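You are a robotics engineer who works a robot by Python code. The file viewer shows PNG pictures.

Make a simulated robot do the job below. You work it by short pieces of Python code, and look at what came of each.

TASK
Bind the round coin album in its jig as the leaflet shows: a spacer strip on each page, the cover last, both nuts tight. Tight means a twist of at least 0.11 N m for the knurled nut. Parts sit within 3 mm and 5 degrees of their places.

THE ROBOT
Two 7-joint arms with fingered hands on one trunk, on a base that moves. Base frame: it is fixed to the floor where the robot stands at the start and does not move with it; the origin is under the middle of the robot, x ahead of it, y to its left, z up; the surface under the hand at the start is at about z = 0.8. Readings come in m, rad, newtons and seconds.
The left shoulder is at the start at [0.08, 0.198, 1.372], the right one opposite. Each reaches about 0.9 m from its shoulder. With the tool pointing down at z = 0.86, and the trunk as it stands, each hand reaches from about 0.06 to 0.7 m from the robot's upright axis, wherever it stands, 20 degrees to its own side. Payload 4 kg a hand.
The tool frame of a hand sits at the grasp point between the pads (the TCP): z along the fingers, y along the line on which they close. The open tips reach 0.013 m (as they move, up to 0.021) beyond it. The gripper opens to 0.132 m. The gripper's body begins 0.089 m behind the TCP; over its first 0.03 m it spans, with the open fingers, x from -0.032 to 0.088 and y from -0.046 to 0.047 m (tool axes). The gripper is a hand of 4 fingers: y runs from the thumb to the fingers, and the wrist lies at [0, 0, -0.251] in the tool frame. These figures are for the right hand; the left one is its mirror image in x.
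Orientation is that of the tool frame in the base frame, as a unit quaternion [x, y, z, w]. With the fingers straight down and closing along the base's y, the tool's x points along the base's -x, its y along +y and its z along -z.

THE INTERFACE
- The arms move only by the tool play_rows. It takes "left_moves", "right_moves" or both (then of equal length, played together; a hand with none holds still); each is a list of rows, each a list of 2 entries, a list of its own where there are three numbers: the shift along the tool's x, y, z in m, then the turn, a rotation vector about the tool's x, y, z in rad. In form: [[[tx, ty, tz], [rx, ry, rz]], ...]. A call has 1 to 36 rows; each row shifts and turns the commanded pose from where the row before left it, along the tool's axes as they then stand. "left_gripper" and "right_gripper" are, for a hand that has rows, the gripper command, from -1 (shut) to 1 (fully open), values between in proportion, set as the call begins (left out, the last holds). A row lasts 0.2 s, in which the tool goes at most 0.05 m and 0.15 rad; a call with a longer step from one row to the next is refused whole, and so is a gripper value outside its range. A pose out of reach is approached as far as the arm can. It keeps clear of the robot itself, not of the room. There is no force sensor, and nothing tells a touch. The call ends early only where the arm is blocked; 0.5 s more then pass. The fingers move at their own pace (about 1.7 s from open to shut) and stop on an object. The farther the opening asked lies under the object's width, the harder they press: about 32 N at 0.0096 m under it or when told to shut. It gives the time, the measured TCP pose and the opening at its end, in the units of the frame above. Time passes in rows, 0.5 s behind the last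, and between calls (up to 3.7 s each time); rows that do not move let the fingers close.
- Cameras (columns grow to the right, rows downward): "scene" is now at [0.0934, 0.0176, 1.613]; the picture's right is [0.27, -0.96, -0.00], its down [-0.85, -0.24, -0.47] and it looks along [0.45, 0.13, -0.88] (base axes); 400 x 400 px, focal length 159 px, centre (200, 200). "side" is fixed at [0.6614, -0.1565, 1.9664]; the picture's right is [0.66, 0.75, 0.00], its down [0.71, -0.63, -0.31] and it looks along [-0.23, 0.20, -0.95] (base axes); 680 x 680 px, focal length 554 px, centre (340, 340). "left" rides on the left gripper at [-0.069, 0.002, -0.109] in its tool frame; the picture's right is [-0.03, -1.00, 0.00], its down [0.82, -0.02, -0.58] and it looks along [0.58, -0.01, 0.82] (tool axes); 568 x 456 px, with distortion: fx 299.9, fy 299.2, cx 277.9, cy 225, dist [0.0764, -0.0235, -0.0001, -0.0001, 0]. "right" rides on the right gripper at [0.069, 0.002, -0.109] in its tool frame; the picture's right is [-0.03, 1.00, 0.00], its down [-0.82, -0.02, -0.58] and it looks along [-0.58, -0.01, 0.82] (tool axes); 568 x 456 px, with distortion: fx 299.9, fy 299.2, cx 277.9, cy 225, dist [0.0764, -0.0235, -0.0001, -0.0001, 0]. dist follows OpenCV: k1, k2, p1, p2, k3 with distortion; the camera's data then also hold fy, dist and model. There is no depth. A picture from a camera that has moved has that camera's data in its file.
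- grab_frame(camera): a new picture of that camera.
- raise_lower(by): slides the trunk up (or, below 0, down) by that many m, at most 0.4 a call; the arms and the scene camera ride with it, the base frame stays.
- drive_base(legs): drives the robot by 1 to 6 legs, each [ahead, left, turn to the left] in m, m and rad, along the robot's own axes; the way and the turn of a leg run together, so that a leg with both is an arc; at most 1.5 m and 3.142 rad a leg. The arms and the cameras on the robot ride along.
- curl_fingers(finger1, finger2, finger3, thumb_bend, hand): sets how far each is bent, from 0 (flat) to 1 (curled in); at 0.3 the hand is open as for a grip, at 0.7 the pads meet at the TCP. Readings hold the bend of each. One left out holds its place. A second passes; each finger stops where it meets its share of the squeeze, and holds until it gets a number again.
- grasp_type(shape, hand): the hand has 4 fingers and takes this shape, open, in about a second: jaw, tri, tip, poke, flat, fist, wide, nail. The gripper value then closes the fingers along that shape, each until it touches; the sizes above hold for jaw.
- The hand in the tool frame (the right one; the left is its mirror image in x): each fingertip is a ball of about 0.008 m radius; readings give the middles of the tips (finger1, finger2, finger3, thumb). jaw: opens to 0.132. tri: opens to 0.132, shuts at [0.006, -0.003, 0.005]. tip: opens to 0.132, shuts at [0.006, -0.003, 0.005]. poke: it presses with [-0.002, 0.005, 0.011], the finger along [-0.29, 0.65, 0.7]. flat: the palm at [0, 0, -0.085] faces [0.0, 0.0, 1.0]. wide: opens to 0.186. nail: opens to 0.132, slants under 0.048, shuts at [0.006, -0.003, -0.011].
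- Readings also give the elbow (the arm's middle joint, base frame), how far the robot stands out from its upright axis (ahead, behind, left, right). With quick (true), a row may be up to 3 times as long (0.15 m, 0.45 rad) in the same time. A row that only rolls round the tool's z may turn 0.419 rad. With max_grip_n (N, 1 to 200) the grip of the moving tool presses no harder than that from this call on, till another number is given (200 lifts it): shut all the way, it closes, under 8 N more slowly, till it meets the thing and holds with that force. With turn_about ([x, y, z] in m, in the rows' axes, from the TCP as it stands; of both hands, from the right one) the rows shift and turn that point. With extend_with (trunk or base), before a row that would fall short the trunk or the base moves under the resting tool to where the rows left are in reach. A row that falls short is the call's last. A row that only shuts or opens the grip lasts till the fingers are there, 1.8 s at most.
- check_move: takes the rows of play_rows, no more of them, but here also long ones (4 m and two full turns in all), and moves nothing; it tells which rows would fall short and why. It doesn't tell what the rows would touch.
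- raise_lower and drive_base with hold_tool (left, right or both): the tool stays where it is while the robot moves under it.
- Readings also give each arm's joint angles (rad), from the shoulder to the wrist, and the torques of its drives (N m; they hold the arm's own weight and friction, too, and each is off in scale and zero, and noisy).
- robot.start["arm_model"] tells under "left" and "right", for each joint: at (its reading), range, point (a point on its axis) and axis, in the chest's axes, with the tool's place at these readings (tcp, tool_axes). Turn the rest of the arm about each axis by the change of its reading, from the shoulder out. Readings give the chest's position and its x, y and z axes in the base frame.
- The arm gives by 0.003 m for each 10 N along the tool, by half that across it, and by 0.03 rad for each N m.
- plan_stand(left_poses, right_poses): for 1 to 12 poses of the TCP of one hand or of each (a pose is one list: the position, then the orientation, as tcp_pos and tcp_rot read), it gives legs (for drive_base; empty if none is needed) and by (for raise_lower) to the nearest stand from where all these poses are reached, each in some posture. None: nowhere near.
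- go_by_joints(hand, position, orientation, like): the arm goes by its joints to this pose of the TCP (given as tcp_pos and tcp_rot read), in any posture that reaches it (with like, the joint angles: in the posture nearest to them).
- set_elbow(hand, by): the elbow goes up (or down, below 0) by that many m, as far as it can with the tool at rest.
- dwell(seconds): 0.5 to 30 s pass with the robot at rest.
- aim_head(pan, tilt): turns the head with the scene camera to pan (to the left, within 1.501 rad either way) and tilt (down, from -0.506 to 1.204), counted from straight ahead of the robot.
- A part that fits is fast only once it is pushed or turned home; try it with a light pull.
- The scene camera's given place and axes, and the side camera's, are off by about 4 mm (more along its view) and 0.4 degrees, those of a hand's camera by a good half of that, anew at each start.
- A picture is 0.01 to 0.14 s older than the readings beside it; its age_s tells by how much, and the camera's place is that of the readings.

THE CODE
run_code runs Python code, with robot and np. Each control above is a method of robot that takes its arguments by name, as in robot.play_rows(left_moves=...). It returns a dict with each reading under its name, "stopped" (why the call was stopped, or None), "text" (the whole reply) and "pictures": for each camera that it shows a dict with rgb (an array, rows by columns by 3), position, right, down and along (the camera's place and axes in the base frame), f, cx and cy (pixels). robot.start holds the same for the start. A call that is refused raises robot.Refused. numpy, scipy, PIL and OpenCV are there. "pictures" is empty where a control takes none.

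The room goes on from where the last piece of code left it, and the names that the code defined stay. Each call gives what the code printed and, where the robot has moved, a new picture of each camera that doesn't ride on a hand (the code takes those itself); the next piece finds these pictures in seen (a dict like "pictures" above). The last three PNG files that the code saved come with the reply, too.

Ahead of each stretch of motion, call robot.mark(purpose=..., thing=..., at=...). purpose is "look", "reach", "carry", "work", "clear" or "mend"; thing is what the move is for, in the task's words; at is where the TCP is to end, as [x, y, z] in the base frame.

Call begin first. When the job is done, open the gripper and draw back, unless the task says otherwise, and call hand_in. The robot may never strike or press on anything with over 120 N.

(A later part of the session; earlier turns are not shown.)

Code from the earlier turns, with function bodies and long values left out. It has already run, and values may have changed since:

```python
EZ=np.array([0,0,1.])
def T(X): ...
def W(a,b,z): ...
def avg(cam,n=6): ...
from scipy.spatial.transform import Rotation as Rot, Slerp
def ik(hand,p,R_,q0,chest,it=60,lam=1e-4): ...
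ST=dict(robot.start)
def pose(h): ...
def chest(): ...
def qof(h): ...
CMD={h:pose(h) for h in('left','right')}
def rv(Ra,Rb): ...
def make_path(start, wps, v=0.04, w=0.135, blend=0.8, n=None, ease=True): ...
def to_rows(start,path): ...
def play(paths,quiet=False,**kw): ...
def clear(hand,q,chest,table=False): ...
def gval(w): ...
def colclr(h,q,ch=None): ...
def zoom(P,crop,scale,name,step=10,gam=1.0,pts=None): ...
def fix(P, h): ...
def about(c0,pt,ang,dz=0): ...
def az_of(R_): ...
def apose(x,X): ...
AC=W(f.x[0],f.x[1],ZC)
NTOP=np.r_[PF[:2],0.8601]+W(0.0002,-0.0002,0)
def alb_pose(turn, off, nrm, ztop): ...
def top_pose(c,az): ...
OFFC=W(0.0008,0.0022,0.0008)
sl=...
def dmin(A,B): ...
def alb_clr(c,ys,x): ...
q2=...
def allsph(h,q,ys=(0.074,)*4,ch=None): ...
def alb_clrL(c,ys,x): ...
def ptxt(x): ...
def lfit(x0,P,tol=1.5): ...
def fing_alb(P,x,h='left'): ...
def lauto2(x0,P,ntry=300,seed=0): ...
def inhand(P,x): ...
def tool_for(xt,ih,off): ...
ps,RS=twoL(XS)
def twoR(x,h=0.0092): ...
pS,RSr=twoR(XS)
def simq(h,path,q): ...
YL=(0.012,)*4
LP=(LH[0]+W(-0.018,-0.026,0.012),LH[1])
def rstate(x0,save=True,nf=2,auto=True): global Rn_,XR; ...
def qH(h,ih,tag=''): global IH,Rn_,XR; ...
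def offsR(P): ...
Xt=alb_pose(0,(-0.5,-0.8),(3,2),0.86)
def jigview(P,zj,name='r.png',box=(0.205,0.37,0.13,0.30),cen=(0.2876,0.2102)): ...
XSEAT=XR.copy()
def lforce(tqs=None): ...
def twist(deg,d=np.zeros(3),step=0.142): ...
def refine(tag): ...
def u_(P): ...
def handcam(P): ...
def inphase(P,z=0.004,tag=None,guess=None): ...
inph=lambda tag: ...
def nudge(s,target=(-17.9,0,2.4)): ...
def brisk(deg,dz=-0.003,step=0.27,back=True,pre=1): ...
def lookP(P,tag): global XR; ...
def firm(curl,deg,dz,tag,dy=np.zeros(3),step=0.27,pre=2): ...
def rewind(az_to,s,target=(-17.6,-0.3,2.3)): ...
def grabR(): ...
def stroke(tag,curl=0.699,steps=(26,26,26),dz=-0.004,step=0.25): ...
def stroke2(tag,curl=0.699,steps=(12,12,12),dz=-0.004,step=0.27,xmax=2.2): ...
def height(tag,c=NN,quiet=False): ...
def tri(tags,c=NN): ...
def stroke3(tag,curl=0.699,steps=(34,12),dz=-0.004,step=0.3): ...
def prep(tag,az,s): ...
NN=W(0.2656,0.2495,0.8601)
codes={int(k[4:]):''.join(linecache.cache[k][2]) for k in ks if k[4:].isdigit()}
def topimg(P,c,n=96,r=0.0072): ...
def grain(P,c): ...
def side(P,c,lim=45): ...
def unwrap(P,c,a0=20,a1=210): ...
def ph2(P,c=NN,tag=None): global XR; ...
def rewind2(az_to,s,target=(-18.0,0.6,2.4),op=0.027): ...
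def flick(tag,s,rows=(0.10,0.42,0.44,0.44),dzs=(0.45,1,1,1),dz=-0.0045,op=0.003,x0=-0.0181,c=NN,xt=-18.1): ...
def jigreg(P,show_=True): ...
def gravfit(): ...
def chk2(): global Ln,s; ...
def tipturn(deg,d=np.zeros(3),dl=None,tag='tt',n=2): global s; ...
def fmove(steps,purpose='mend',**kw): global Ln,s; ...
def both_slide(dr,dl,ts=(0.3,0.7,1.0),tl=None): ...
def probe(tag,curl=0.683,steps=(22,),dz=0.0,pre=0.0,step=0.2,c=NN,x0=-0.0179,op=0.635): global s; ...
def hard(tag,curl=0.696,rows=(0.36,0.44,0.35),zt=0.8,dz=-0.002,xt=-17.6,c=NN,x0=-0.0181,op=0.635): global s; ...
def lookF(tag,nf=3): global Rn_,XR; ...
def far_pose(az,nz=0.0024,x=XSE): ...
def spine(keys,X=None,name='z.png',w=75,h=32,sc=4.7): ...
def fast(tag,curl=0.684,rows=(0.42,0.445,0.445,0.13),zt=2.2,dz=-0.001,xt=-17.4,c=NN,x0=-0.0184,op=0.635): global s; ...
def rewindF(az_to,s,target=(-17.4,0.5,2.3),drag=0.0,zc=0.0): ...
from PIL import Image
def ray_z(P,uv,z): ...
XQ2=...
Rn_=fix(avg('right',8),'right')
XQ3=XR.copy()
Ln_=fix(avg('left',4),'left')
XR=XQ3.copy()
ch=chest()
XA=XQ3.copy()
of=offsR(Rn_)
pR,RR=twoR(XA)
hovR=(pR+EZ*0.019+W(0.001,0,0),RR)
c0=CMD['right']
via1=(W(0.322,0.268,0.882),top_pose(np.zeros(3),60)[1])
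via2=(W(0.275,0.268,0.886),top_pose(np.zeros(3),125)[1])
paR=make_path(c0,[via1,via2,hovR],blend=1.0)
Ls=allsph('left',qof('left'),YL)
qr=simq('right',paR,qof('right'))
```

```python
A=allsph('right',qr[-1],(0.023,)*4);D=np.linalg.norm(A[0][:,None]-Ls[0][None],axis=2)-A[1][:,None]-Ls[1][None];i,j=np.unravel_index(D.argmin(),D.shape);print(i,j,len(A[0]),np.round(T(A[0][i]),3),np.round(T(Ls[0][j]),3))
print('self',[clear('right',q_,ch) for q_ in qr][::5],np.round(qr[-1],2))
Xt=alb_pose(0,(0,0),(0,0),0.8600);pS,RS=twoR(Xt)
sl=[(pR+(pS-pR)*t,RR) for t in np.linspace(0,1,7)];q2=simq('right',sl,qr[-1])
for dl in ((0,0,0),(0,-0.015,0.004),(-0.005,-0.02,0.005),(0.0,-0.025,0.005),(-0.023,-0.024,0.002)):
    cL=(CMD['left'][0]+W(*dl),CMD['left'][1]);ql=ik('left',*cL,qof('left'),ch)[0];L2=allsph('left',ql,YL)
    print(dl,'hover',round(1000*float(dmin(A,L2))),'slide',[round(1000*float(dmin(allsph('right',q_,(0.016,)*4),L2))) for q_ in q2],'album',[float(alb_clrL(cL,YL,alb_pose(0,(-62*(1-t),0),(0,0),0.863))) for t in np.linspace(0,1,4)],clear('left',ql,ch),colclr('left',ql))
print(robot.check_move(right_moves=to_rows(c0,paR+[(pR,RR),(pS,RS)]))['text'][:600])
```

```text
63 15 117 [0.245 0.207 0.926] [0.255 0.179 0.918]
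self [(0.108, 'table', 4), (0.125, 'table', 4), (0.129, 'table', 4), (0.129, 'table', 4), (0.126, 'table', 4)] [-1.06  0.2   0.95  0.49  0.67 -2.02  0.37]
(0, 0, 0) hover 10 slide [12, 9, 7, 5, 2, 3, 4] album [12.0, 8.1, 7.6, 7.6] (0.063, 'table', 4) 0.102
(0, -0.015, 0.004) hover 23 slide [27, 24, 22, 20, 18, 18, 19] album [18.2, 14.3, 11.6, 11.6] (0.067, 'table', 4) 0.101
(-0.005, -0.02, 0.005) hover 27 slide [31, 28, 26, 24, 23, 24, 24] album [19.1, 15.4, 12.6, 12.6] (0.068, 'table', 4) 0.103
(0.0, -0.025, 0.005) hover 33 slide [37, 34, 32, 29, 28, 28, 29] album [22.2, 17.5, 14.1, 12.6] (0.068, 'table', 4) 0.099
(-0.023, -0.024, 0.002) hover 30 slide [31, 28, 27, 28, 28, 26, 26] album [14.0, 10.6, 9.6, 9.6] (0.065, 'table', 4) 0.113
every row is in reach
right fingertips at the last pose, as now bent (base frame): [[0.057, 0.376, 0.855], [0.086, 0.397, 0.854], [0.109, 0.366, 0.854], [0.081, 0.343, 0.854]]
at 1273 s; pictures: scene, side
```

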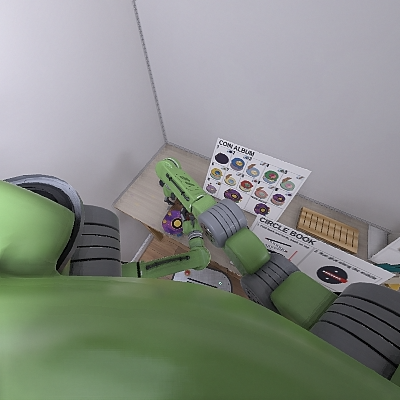

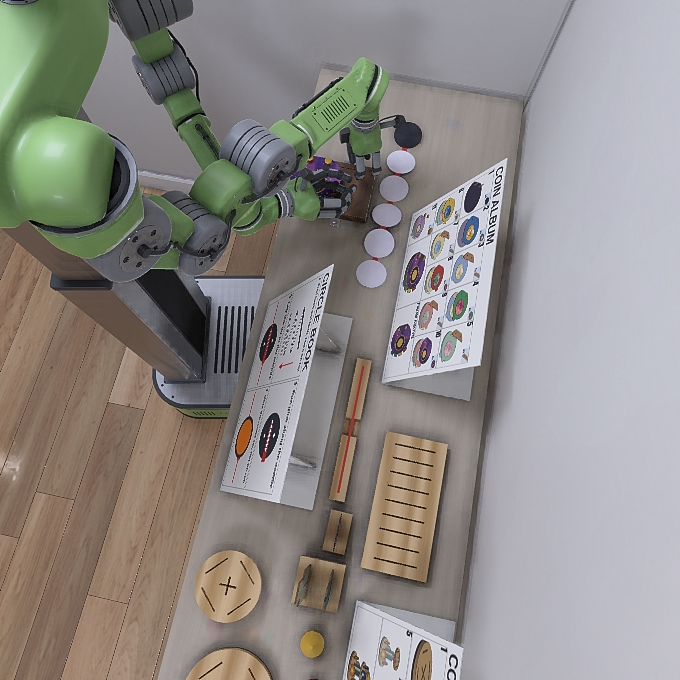

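```python
cl=CMD['left'];cL=(cl[0]+W(-0.005,-0.02,0.005),cl[1])
paL=[(cl[0]+(cL[0]-cl[0])*t+EZ*0.002*np.sin(np.pi*t),cl[1]) for t in (0.08,0.25,0.5,0.75,0.92,1.0)]
robot.mark(purpose='mend',thing='coin album (right hand to both nuts)',at=[float(v) for v in pR])
r=play({'right':paR,'left':paL},right_gripper=gval(0.031),quiet=True);print(r['stopped'],ST['right_shape'])
rstate(XA,nf=4)
Ln_=fix(avg('left',2),'left');Image.fromarray(np.clip(Ln_['rgb'],0,255).astype(np.uint8)).resize((1136,912),Image.BICUBIC).save('l.png')
```

```text
None jaw
matched 10 of 45
dots 10 rms 0.34
centre [0.2241 0.2115 0.8492] normal [1. 3.] turn -0.5
tips in album frame (a,b,z,r) [[-13.1, 61.2, 22.2, 62.6], [22.8, 61.9, 21.6, 65.9], [22.2, 15.1, 21.1, 26.9], [-14.0, 16.2, 21.6, 21.4]] z [0.8712 0.8705 0.8702 0.8707]
nuts [[26.2, 0.6, 15.2], [-17.5, 1.1, 15.8]] normal in tool [-13.  11.] hand err [ 2.3 -2.  -5.2] tips [[17.3, 22.6, 4.7], [-18.6, 23.4, 5.8], [-18.2, -23.4, 5.7], [18.0, -22.4, 4.8]]
at 1278 s; pictures: scene, side, r.png, l.png
```

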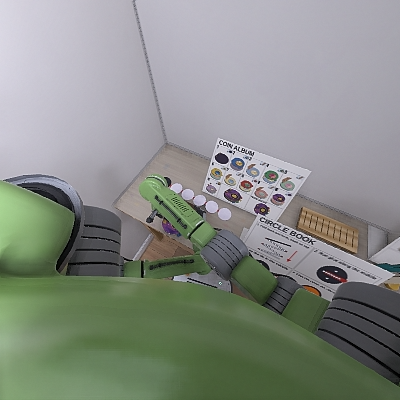

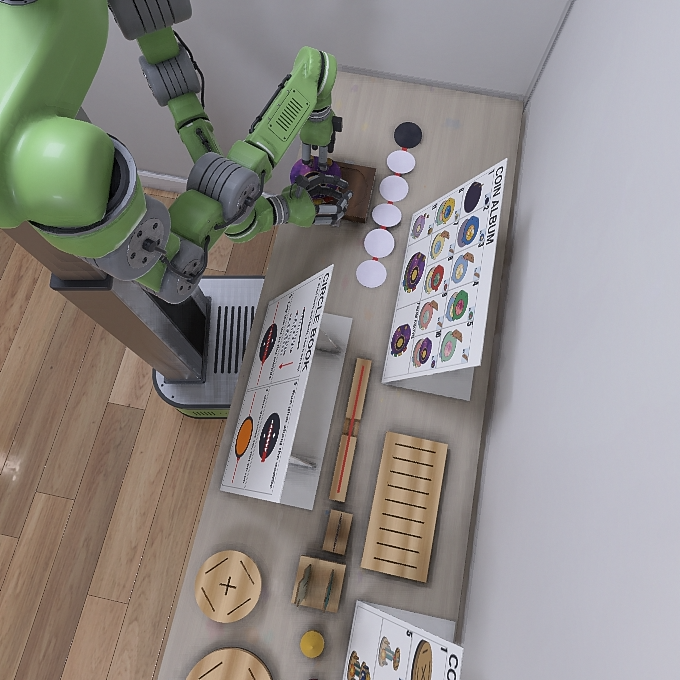

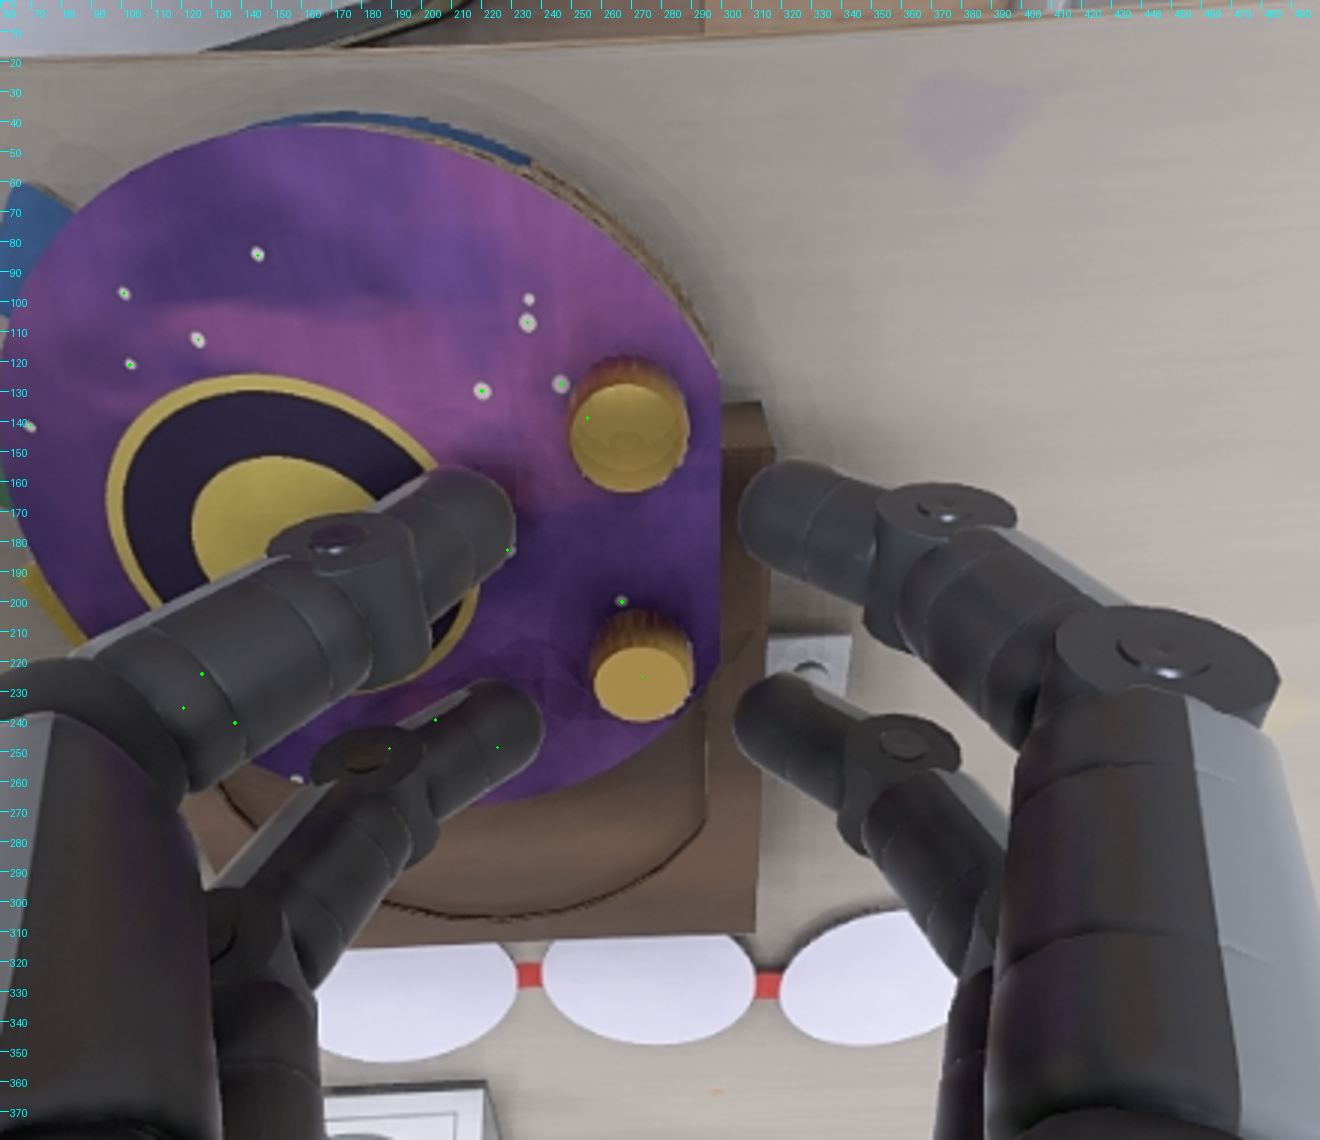

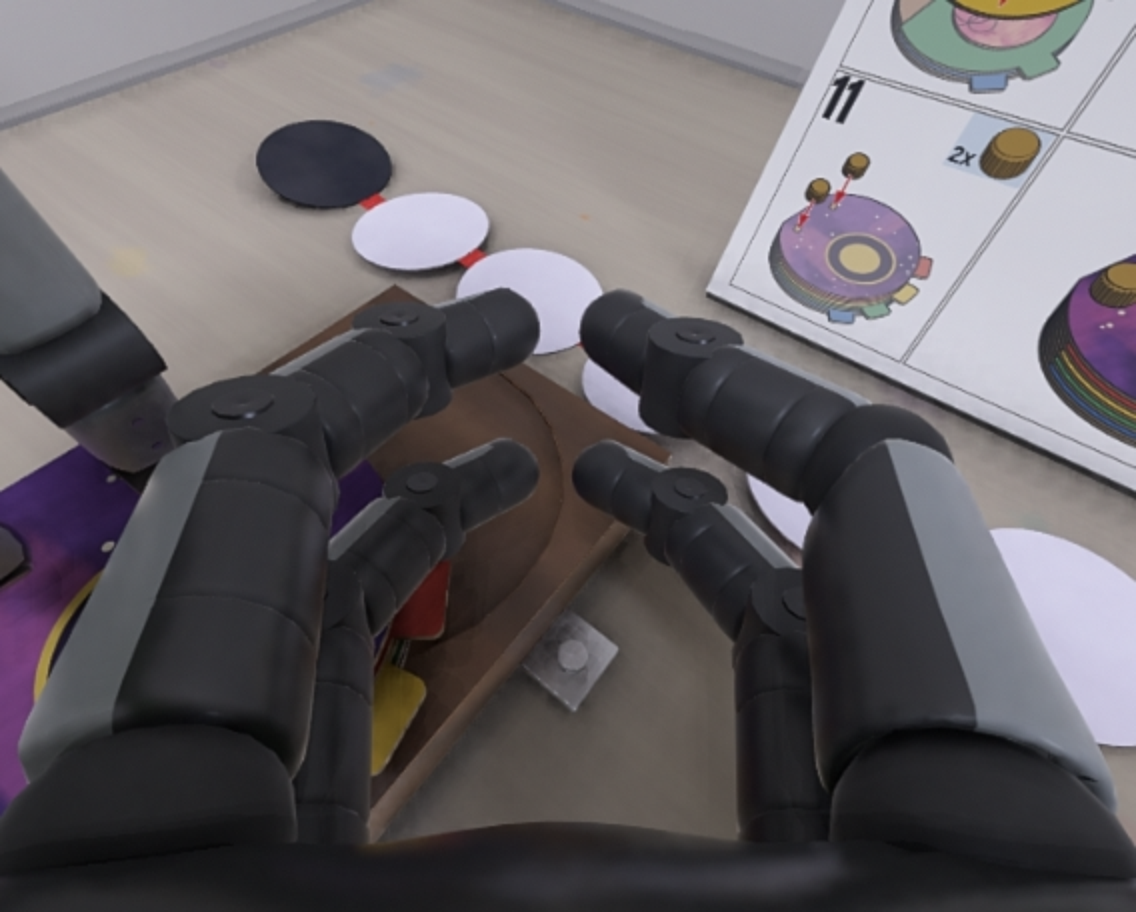

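```python
c0=CMD['right'];dv=np.array([0.0033,0.0008,0.0105]);pa=[(c0[0]+c0[1]@(dv*[min(1,2*s_),min(1,2*s_),s_]),c0[1]) for s_ in (0.2,0.55,0.85,1.0)]
r=play({'right':pa},quiet=True);assert not r['stopped']
rstate(XR,nf=4);IH=inhand(Rn_,XR)
```

```text
matched 11 of 40
dots 11 rms 0.19
centre [0.2238 0.2119 0.8496] normal [-1.  4.] turn -0.5
tips in album frame (a,b,z,r) [[-15.8, 62.2, 12.4, 64.2], [20.1, 62.8, 11.7, 65.9], [19.4, 16.0, 11.2, 25.1], [-16.8, 17.2, 11.8, 24.1]] z [0.8618 0.8611 0.8608 0.8613]
nuts [[23.3, -0.3, 5.5], [-20.3, 0.3, 5.9]] normal in tool [-9. 12.] hand err [ 2.2 -1.7 -5.5] tips [[17.3, 22.6, 4.7], [-18.6, 23.4, 5.8], [-18.2, -23.4, 5.7], [18.0, -22.4, 4.8]]
at 1279 s; pictures: scene, side, r.png
```

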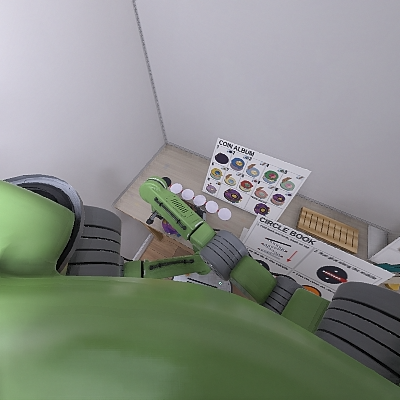

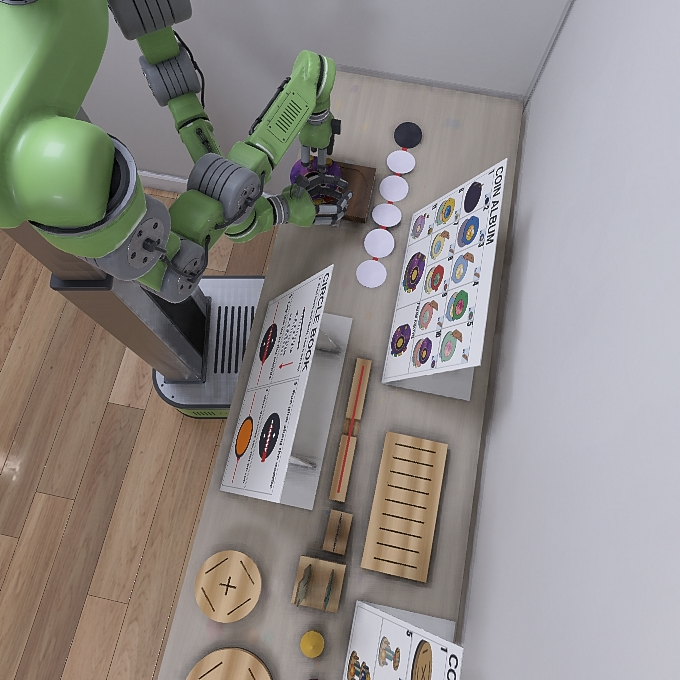

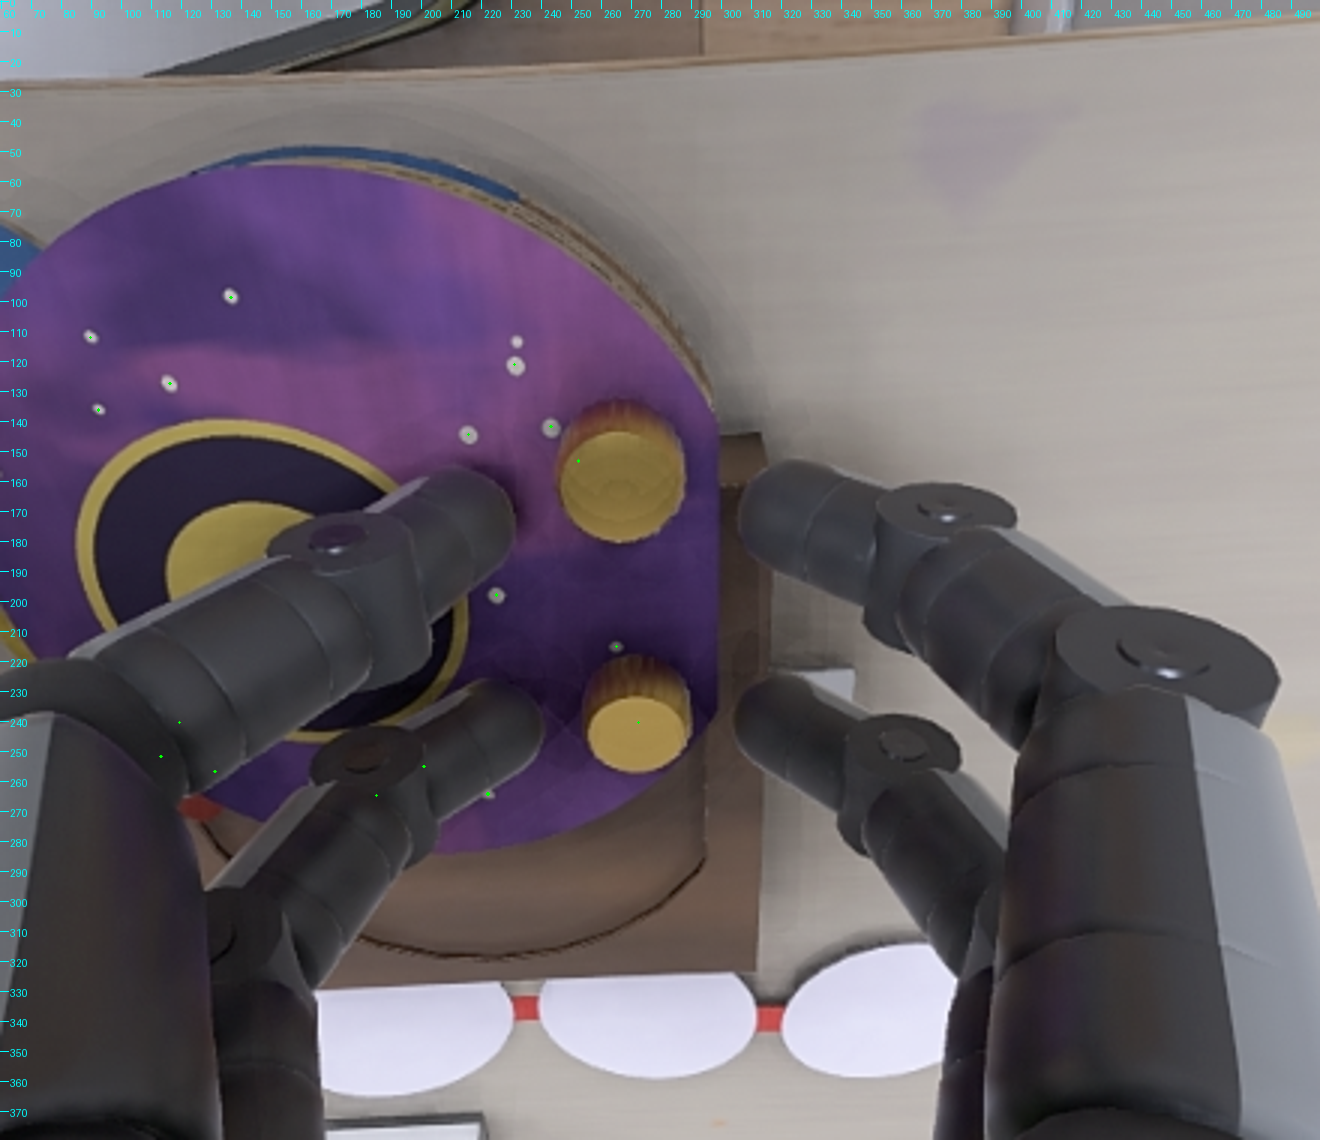

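```python
print('earlier seat seen from here:',end=' ');ptxt(XSEAT)
c0=CMD['right'];c1=(c0[0]+c0[1]@np.array([0.0004,0.0,0.0023]),c0[1])
r=play({'right':[c1]*4},right_gripper=gval(0.0135),max_grip_n=8,quiet=True)
n,nt,nr=qH('right',IH,'gripped')
assert n>=7 and nt[:,2].max()<4.6
Xt=XSEAT.copy();Xt=alb_pose(0,1000*T(apose(XSEAT,AC)-AC)[:2],(0,3),0.86);Xt[5]+=apose(XR,AC)[2]+0.0003-apose(Xt,AC)[2]
ct=tool_for(Xt,IH,offsR(Rn_));pa=make_path(CMD['right'],[(ct[0],ct[1],0.010)],blend=0.9);print(len(pa),T(ct[0]-CMD['right'][0]),np.round(rv(CMD['right'][1],ct[1]),3))
robot.mark(purpose='mend',thing='coin album (slide into its recess)',at=[float(v) for v in ct[0]])
r=play({'right':pa},quiet=True);n,nt,nr=qH('right',IH,'slid')
jigview(Rn_,0.8268,cen=T(apose(XR,AC))[:2])
Ln_=fix(avg('left',2),'left');zoom(Ln_,(60,60,380,320),4,'l.png',gam=0.8)
```

```text
earlier seat seen from here: centre [0.2879 0.2096 0.8481] normal [8. 0.] turn 0.9
gripped t 1281.2 dots 9 nuts [[23.6, 0.0, 2.5], [-20.1, 0.5, 3.0]] normal in tool [-11.   7.] err [ 1.3 -4.  -5.6] tips [[17.1, 12.9, 3.6], [-18.4, 14.7, 5.4], [-17.9, -13.7, 4.5], [17.8, -14.2, 3.9]] centre [0.2235 0.2106 0.8487] normal [ 0. -1.] turn -0.6
10 [ 0.064  -0.0009  0.0002] [ 0.004 -0.    -0.01 ]
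slid t 1283.5 dots 9 nuts [[24.0, 0.1, 2.3], [-19.7, 0.3, 2.8]] normal in tool [-11. -30.] err [-0.1 -3.6 -3.8] tips [[17.1, 12.9, 3.6], [-17.6, 13.8, 4.6], [-17.9, -13.7, 4.5], [17.8, -14.2, 3.9]] centre [0.286  0.2093 0.8508] normal [  1. -39.] turn -0.6
at 1284 s; pictures: scene, side, r.png, l.png
```

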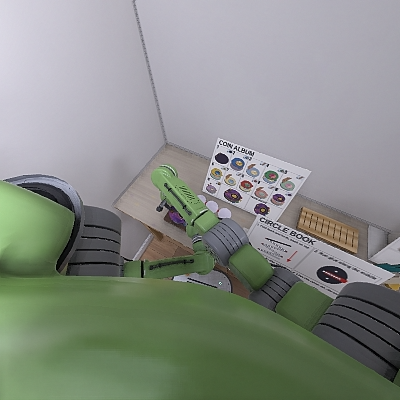

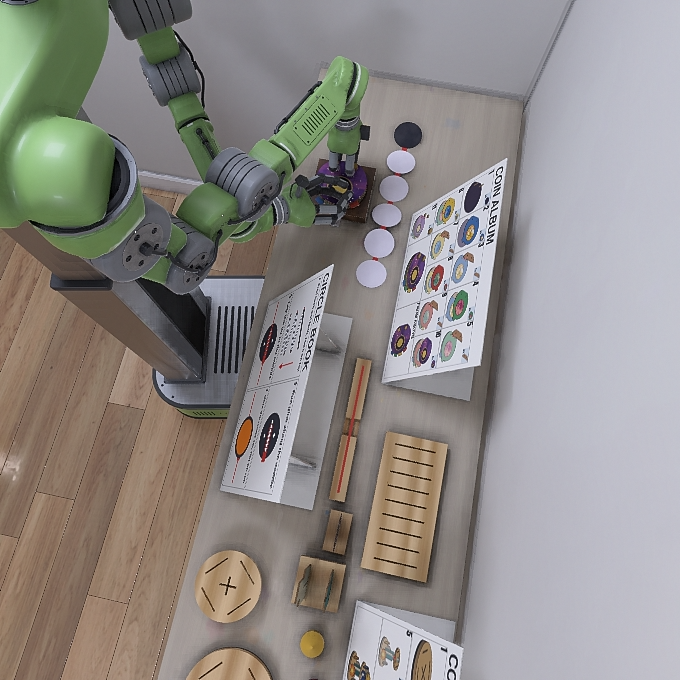

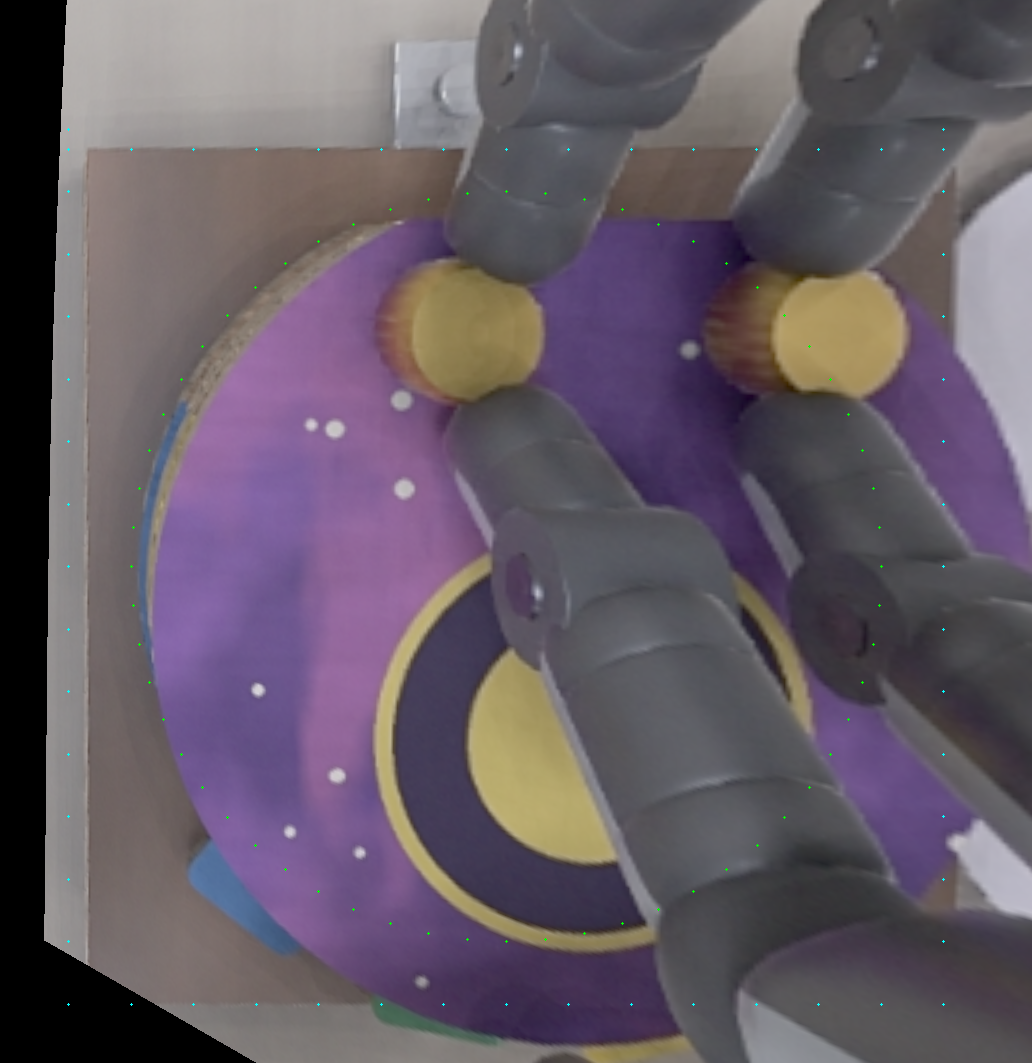

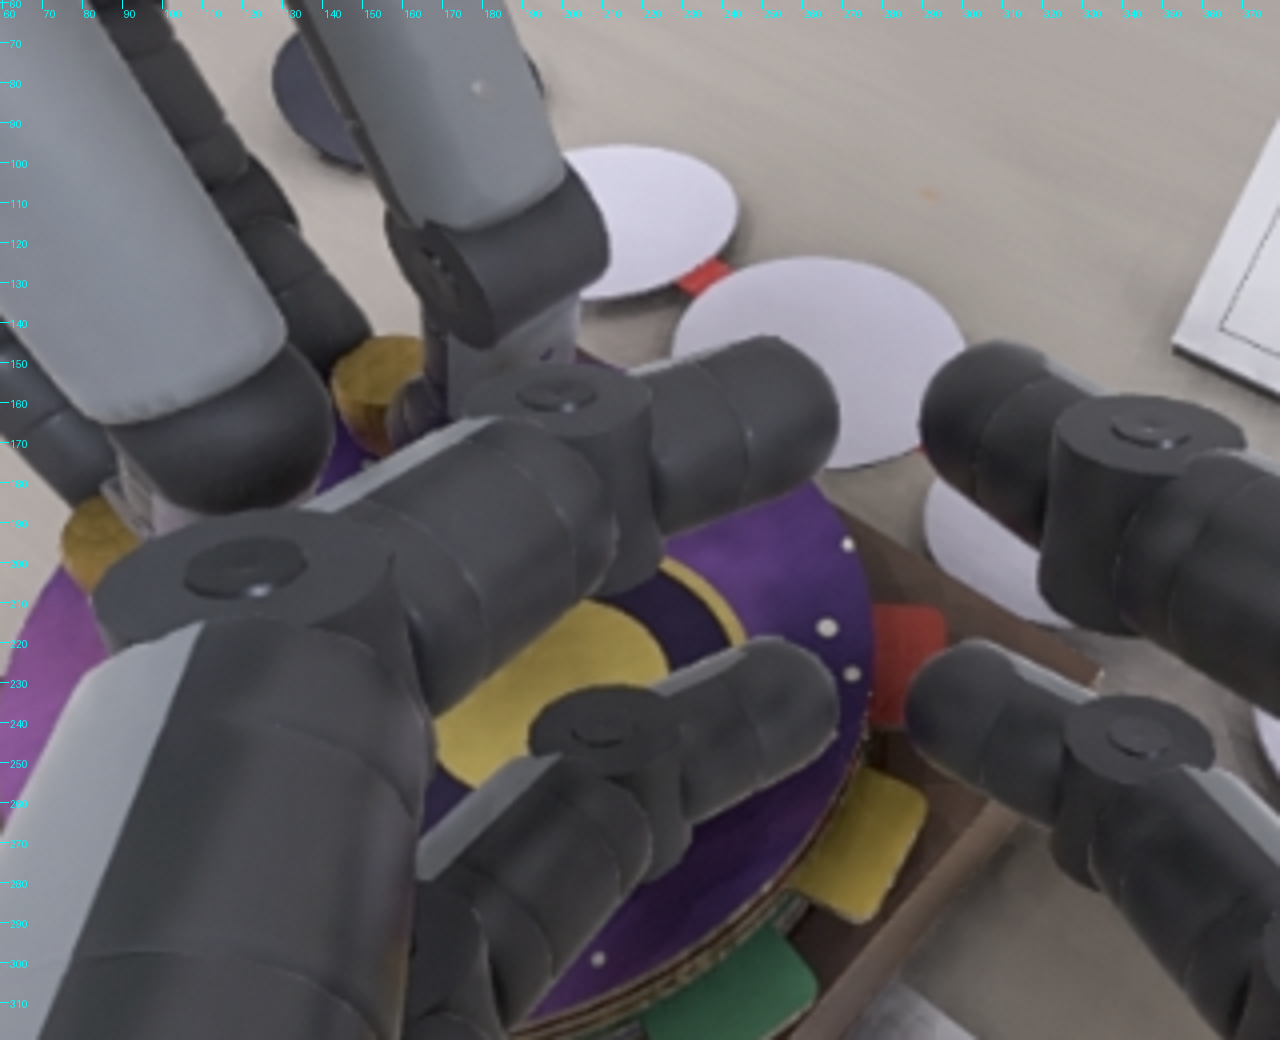

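```python
c0=CMD['right'];pa=[(c0[0]+W(*d)*1e-3,c0[1]@Rot.from_rotvec([0,0,-0.012*min(1,d[0]/2.4)]).as_matrix()) for d in ((1.0,0.2,-0.3),(2.2,0.4,-1.2),(2.4,0.5,-2.8),(2.4,0.5,-4.3),(2.4,0.5,-5.0))]
robot.mark(purpose='mend',thing='coin album (seat in its recess)',at=[float(v) for v in pa[-1][0]])
r=play({'right':pa},quiet=True);n,nt,nr=qH('right',IH,'seated');print(ST['right_joint torques'])
jigview(Rn_,0.8268,cen=T(apose(XR,AC))[:2])
Ln_=fix(avg('left',2),'left');zoom(Ln_,(60,60,380,320),4,'l.png',gam=0.8)
```

```text
seated t 1284.7 dots 9 nuts [[24.1, 0.2, 2.1], [-19.5, 0.2, 2.7]] normal in tool [-15.   8.] err [ 0.6 -2.6 -1.5] tips [[17.1, 12.9, 3.6], [-17.6, 13.8, 4.6], [-17.9, -13.7, 4.5], [17.8, -14.2, 3.9]] centre [0.2873 0.2091 0.8472] normal [-3.  4.] turn 0.2
[1.94, 14.38, 13.15, 6.73, -0.19, -0.27, -0.02]
at 1285 s; pictures: scene, side, r.png, l.png
```

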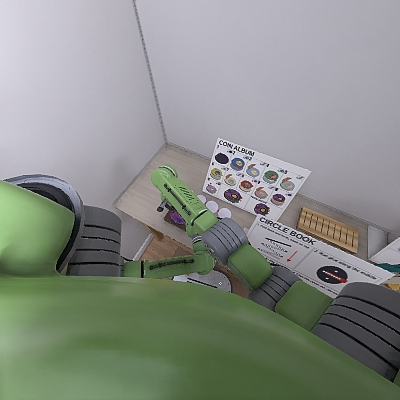

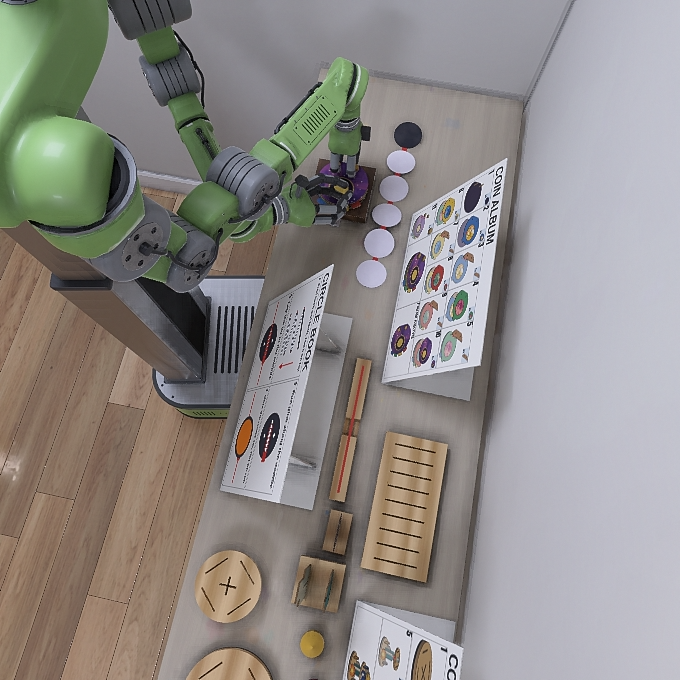

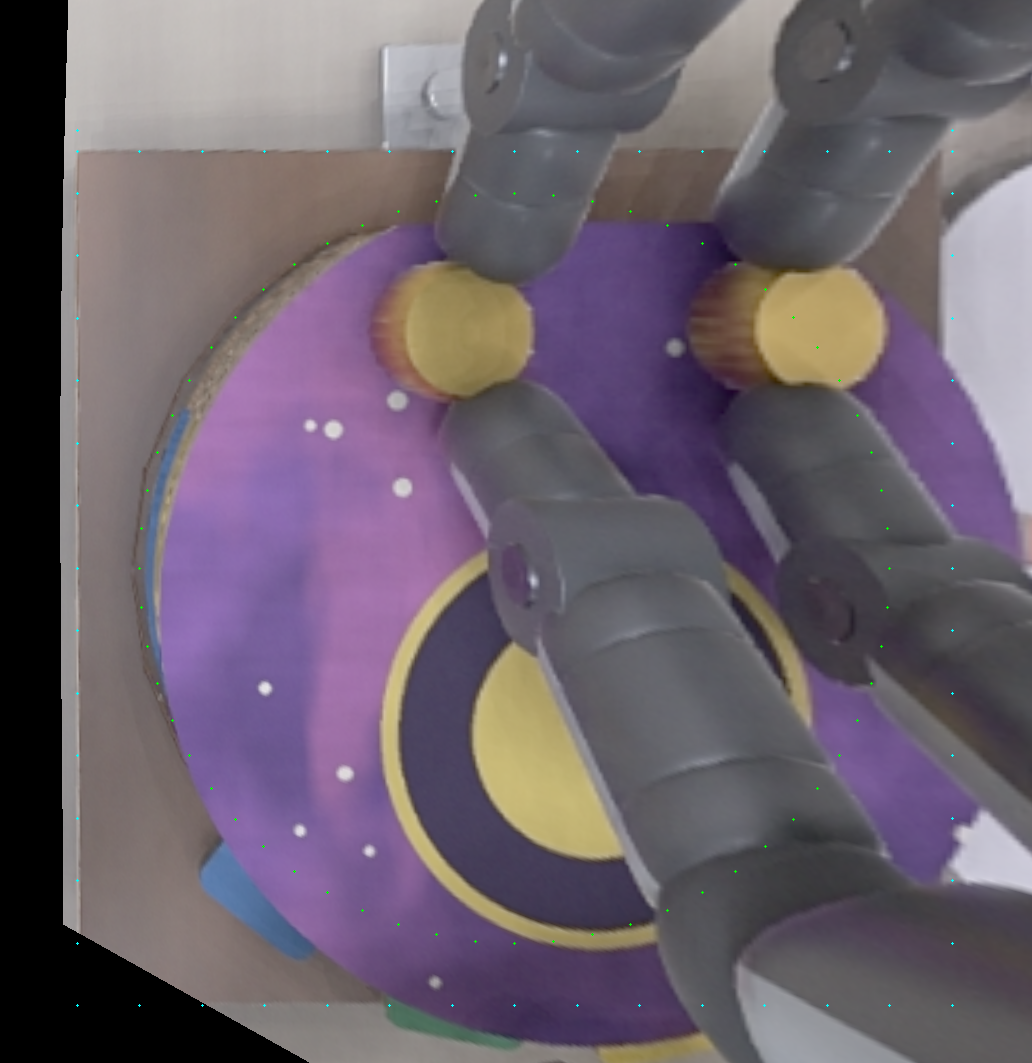

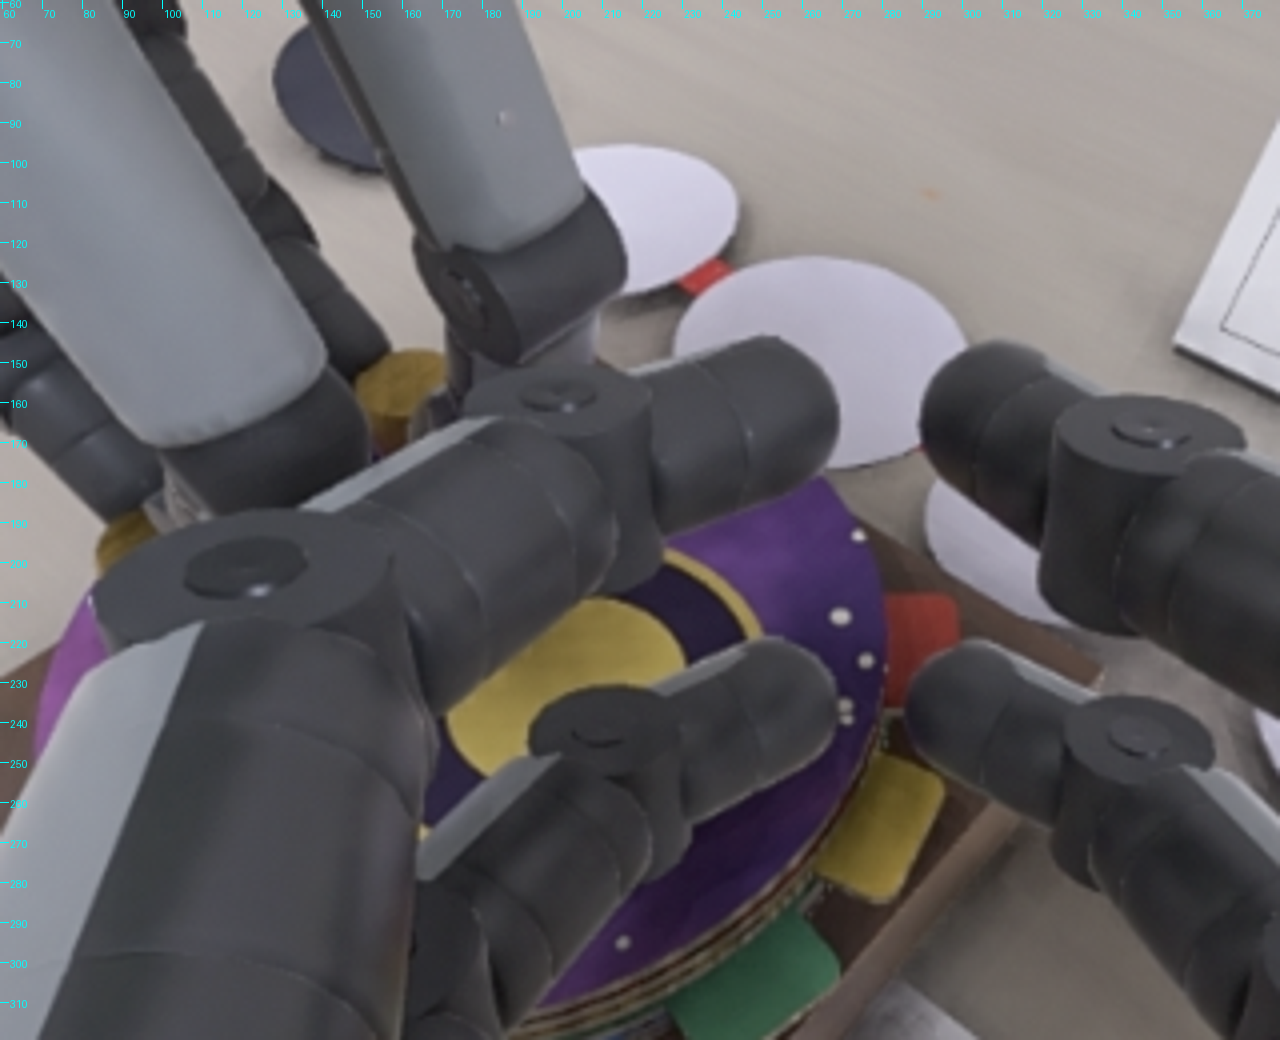

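```python
XSE2=XR.copy();ch=chest();RL=CMD['left'][1]
XSn=alb_pose(0,(0,0),(0,0),0.8601)
def rq(c,q=None): return ik('right',*c,qof('right') if q is None else q,ch)[0]
q=qof('right');QF=[]
for az in (150,120,112,95,80,65,50,35,28):
    q=rq(far_pose(az,x=XSn),q)
    if az<=120: QF.append(allsph('right',q,(0.020,)*4))
q=qof('right');QN=[]
for az in (160,140,120,100,85,70):
    Rt=top_pose(np.zeros(3),az)[1];q=rq((apose(XSn,NN)-Rt@np.array([-0.0175,0,0.0024]),Rt),q);QN.append(allsph('right',q,(0.020,)*4))
for a,b in ((0.307,0.167),(0.297,0.167),(0.297,0.172),(0.292,0.170),(0.292,0.175),(0.297,0.178),(0.287,0.172),(0.302,0.175)):
    cL=(W(a,b,0.873),RL);ql=ik('left',*cL,qof('left'),ch)[0];L2=allsph('left',ql,YL);tp=1000*T(cL[0]+np.array([[0.018,0.012,0.005],[0.018,-0.012,0.005]])@RL.T-AC)
    print((a,b),'tips',np.round(tp).tolist(),'far',[round(1000*float(dmin(A,L2))) for A in QF],'near',[round(1000*float(dmin(A,L2))) for A in QN],'alb',alb_clrL(cL,YL,XSn))
```

```text
(0.307, 0.167) tips [[11.0, -34.0, 6.0], [26.0, -53.0, 6.0]] far [25, 31, 43, 53, 44, 34, 24, 19] near [8, 19, 34, 49, 43, 33] alb -2.5
(0.297, 0.167) tips [[1.0, -34.0, 6.0], [16.0, -53.0, 6.0]] far [24, 30, 42, 52, 50, 40, 30, 25] near [7, 16, 30, 45, 45, 35] alb -2.5
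(0.297, 0.172) tips [[1.0, -29.0, 6.0], [16.0, -48.0, 6.0]] far [19, 25, 37, 47, 46, 37, 27, 22] near [2, 11, 25, 40, 40, 30] alb -2.5
(0.292, 0.17) tips [[-4.0, -31.0, 6.0], [11.0, -50.0, 6.0]] far [21, 26, 38, 49, 51, 42, 32, 27] near [4, 12, 26, 41, 43, 33] alb -2.5
(0.292, 0.175) tips [[-4.0, -26.0, 6.0], [11.0, -45.0, 6.0]] far [16, 21, 33, 44, 48, 39, 29, 24] near [-1, 7, 21, 36, 38, 28] alb -2.5
(0.297, 0.178) tips [[1.0, -23.0, 6.0], [16.0, -42.0, 6.0]] far [13, 19, 31, 41, 42, 33, 23, 18] near [-3, 5, 20, 35, 34, 24] alb -2.5
(0.287, 0.172) tips [[-9.0, -29.0, 6.0], [6.0, -48.0, 6.0]] far [20, 25, 36, 47, 54, 44, 35, 30] near [2, 10, 23, 38, 42, 32] alb -2.5
(0.302, 0.175) tips [[6.0, -26.0, 6.0], [21.0, -45.0, 6.0]] far [17, 22, 35, 45, 41, 31, 21, 16] near [0, 10, 25, 40, 36, 26] alb -2.5
at 1285 s; pictures: none, as the robot has not moved
```

```python
c0=CMD['right'];of=offsR(Rn_);print(np.round(1000*T(of[0]),1))
pf=far_pose(113,nz=0.0055,x=XSE2);cf=(pf[0]-W(0.001,-0.0028,-0.0038),pf[1])
axc=apose(XSE2,NTOP)
up=(c0[0]+EZ*0.0155,c0[1]);hv=(cf[0]+EZ*0.010,cf[1])
mid=about(up,np.r_[axc[:2],up[0][2]]-W(0.001,-0.0028,0),np.radians(33),0)
pa=[(c0[0]+EZ*0.0004,c0[1]),(c0[0]+EZ*0.001,c0[1])];pa+=make_path(pa[-1],[(up[0],up[1],0.008),mid,(hv[0],hv[1]),(cf[0],cf[1],0.007)],blend=0.6)
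print(len(pa),[float(alb_clr((c[0]+W(0.001,-0.0028,-0.0030),c[1]),(0.0205,)*4,XSE2)) for c in pa])
cl=CMD['left'];LPR=(W(0.295,0.1725,0.872),cl[1]);N=len(pa)
pl=make_path(cl,[(LPR[0]+EZ*0.008,cl[1],0.008),(LPR[0],cl[1],0.004)],blend=0.6,n=7);pl=[cl]*(N-7)+pl
qr=simq('right',pa,qof('right'));ql=simq('left',pl,qof('left'))
print([round(1000*float(dmin(allsph('right',a,(0.0205,)*4),allsph('left',b,YL)))) for a,b in zip(qr,ql)])
print(robot.check_move(right_moves=to_rows(c0,pa),left_moves=to_rows(cl,pl))['text'][:100])
```

```text
[-0.6 -3.5 -3.2]
16 [1.0, 1.6, 2.7, 4.6, 8.0, 6.3, 4.9, 4.9, 4.8, 4.5, 4.7, 6.9, 7.8, 5.8, 3.6, 3.3]
[24, 24, 23, 24, 26, 28, 28, 29, 31, 32, 30, 27, 26, 26, 26, 26]
every row is in reach
left fingertips at the last pose, as now bent (base frame): [[0.123, 0.328, 0.
at 1285 s; pictures: scene, side
```

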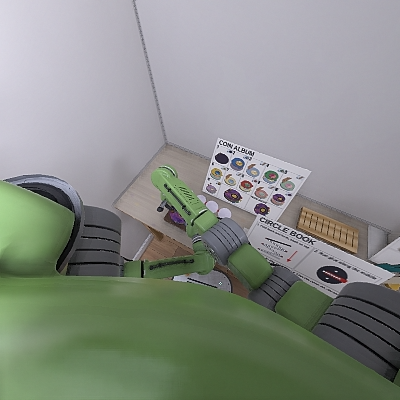

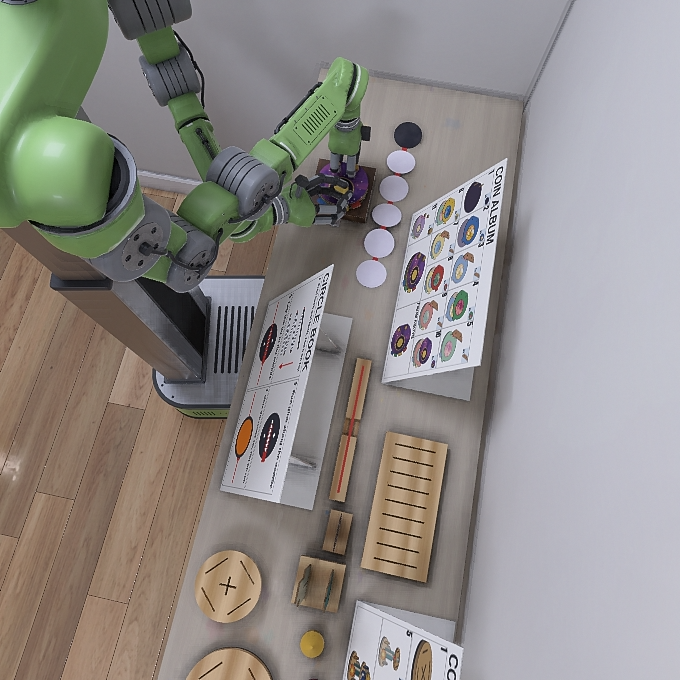

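```python
N=len(pa);bump=np.interp(np.arange(N),[0,2,5,10,13,N-1],[0,0.0005,0.003,0.003,0.001,0]);pa2=[(p+EZ*b_,R_) for (p,R_),b_ in zip(pa,bump)]
THING='first knurled nut'
robot.mark(purpose='reach',thing=THING,at=[float(v) for v in pa2[-1][0]])
r=play({'right':pa2,'left':pl},right_gripper=gval(0.026),max_grip_n=200,quiet=True);print(r['stopped'])
XR=XSE2.copy();rstate(XR,nf=4);s=lookF('r0',6);ph2(Rn_,NTOP,tag='r0');lforce()
Ln_=fix(avg('left',2),'left');zoom(Ln_,(60,60,380,320),4,'l.png',gam=0.8)
```

```text
None
matched 8 of 47
dots 8 rms 0.20
centre [0.2878 0.2091 0.8468] normal [ 9. 13.] turn 0.0
tips in album frame (a,b,z,r) [[27.6, 79.1, 15.2, 83.8], [39.4, 44.8, 14.2, 59.6], [2.3, 29.8, 13.6, 29.9], [-12.0, 63.8, 13.2, 64.9]] z [0.8607 0.8601 0.86   0.8593]
nuts [[-0.4, -39.5, 6.5], [-16.6, 1.0, 7.4]] normal in tool [12. 26.] hand err [ 2.3 -4.3 -2.5] tips [[17.8, 21.4, 4.4], [-18.5, 19.4, 4.9], [-18.4, -20.6, 4.5], [18.5, -21.1, 5.3]]
== r0 t 1288.8 dots 7 az 112.6 far nut [-15.9   1.    6.9] [-16.2   1.1   6.7] turn -0.4 normal [-1. 10.] centre [-0.2 -0.1 -1.7]
   tq [ 1.71 16.   12.62  6.76  0.12 -0.18  0.  ] err [ 2.3 -4.3 -2.5] tips [[-18.5, 19.4, 4.9], [-18.4, -20.6, 4.5]] left J5 -0.29
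   r0 az 112.6 nut [-15.8   1.    6.8] turn -0.4 n [-0.  9.] | album 5.9 hand 13.2 amp 0.061 shift 0.35 [ 0.12 -0.18  0.  ] [[-18.5, 19.4, 4.9], [-18.4, -20.6, 4.5]]
left presses [ 1.3  1.1 -3.8] dtq [ 0.28 -0.81 -1.56 -0.96  0.7   0.16  0.06] tips [[-18.4, 11.5, 5.1], [18.2, 11.9, 4.6], [17.6, -12.0, 5.7], [-19.7, -11.5, 5.6]]
at 1294 s; pictures: scene, side, r.png, l.png
```

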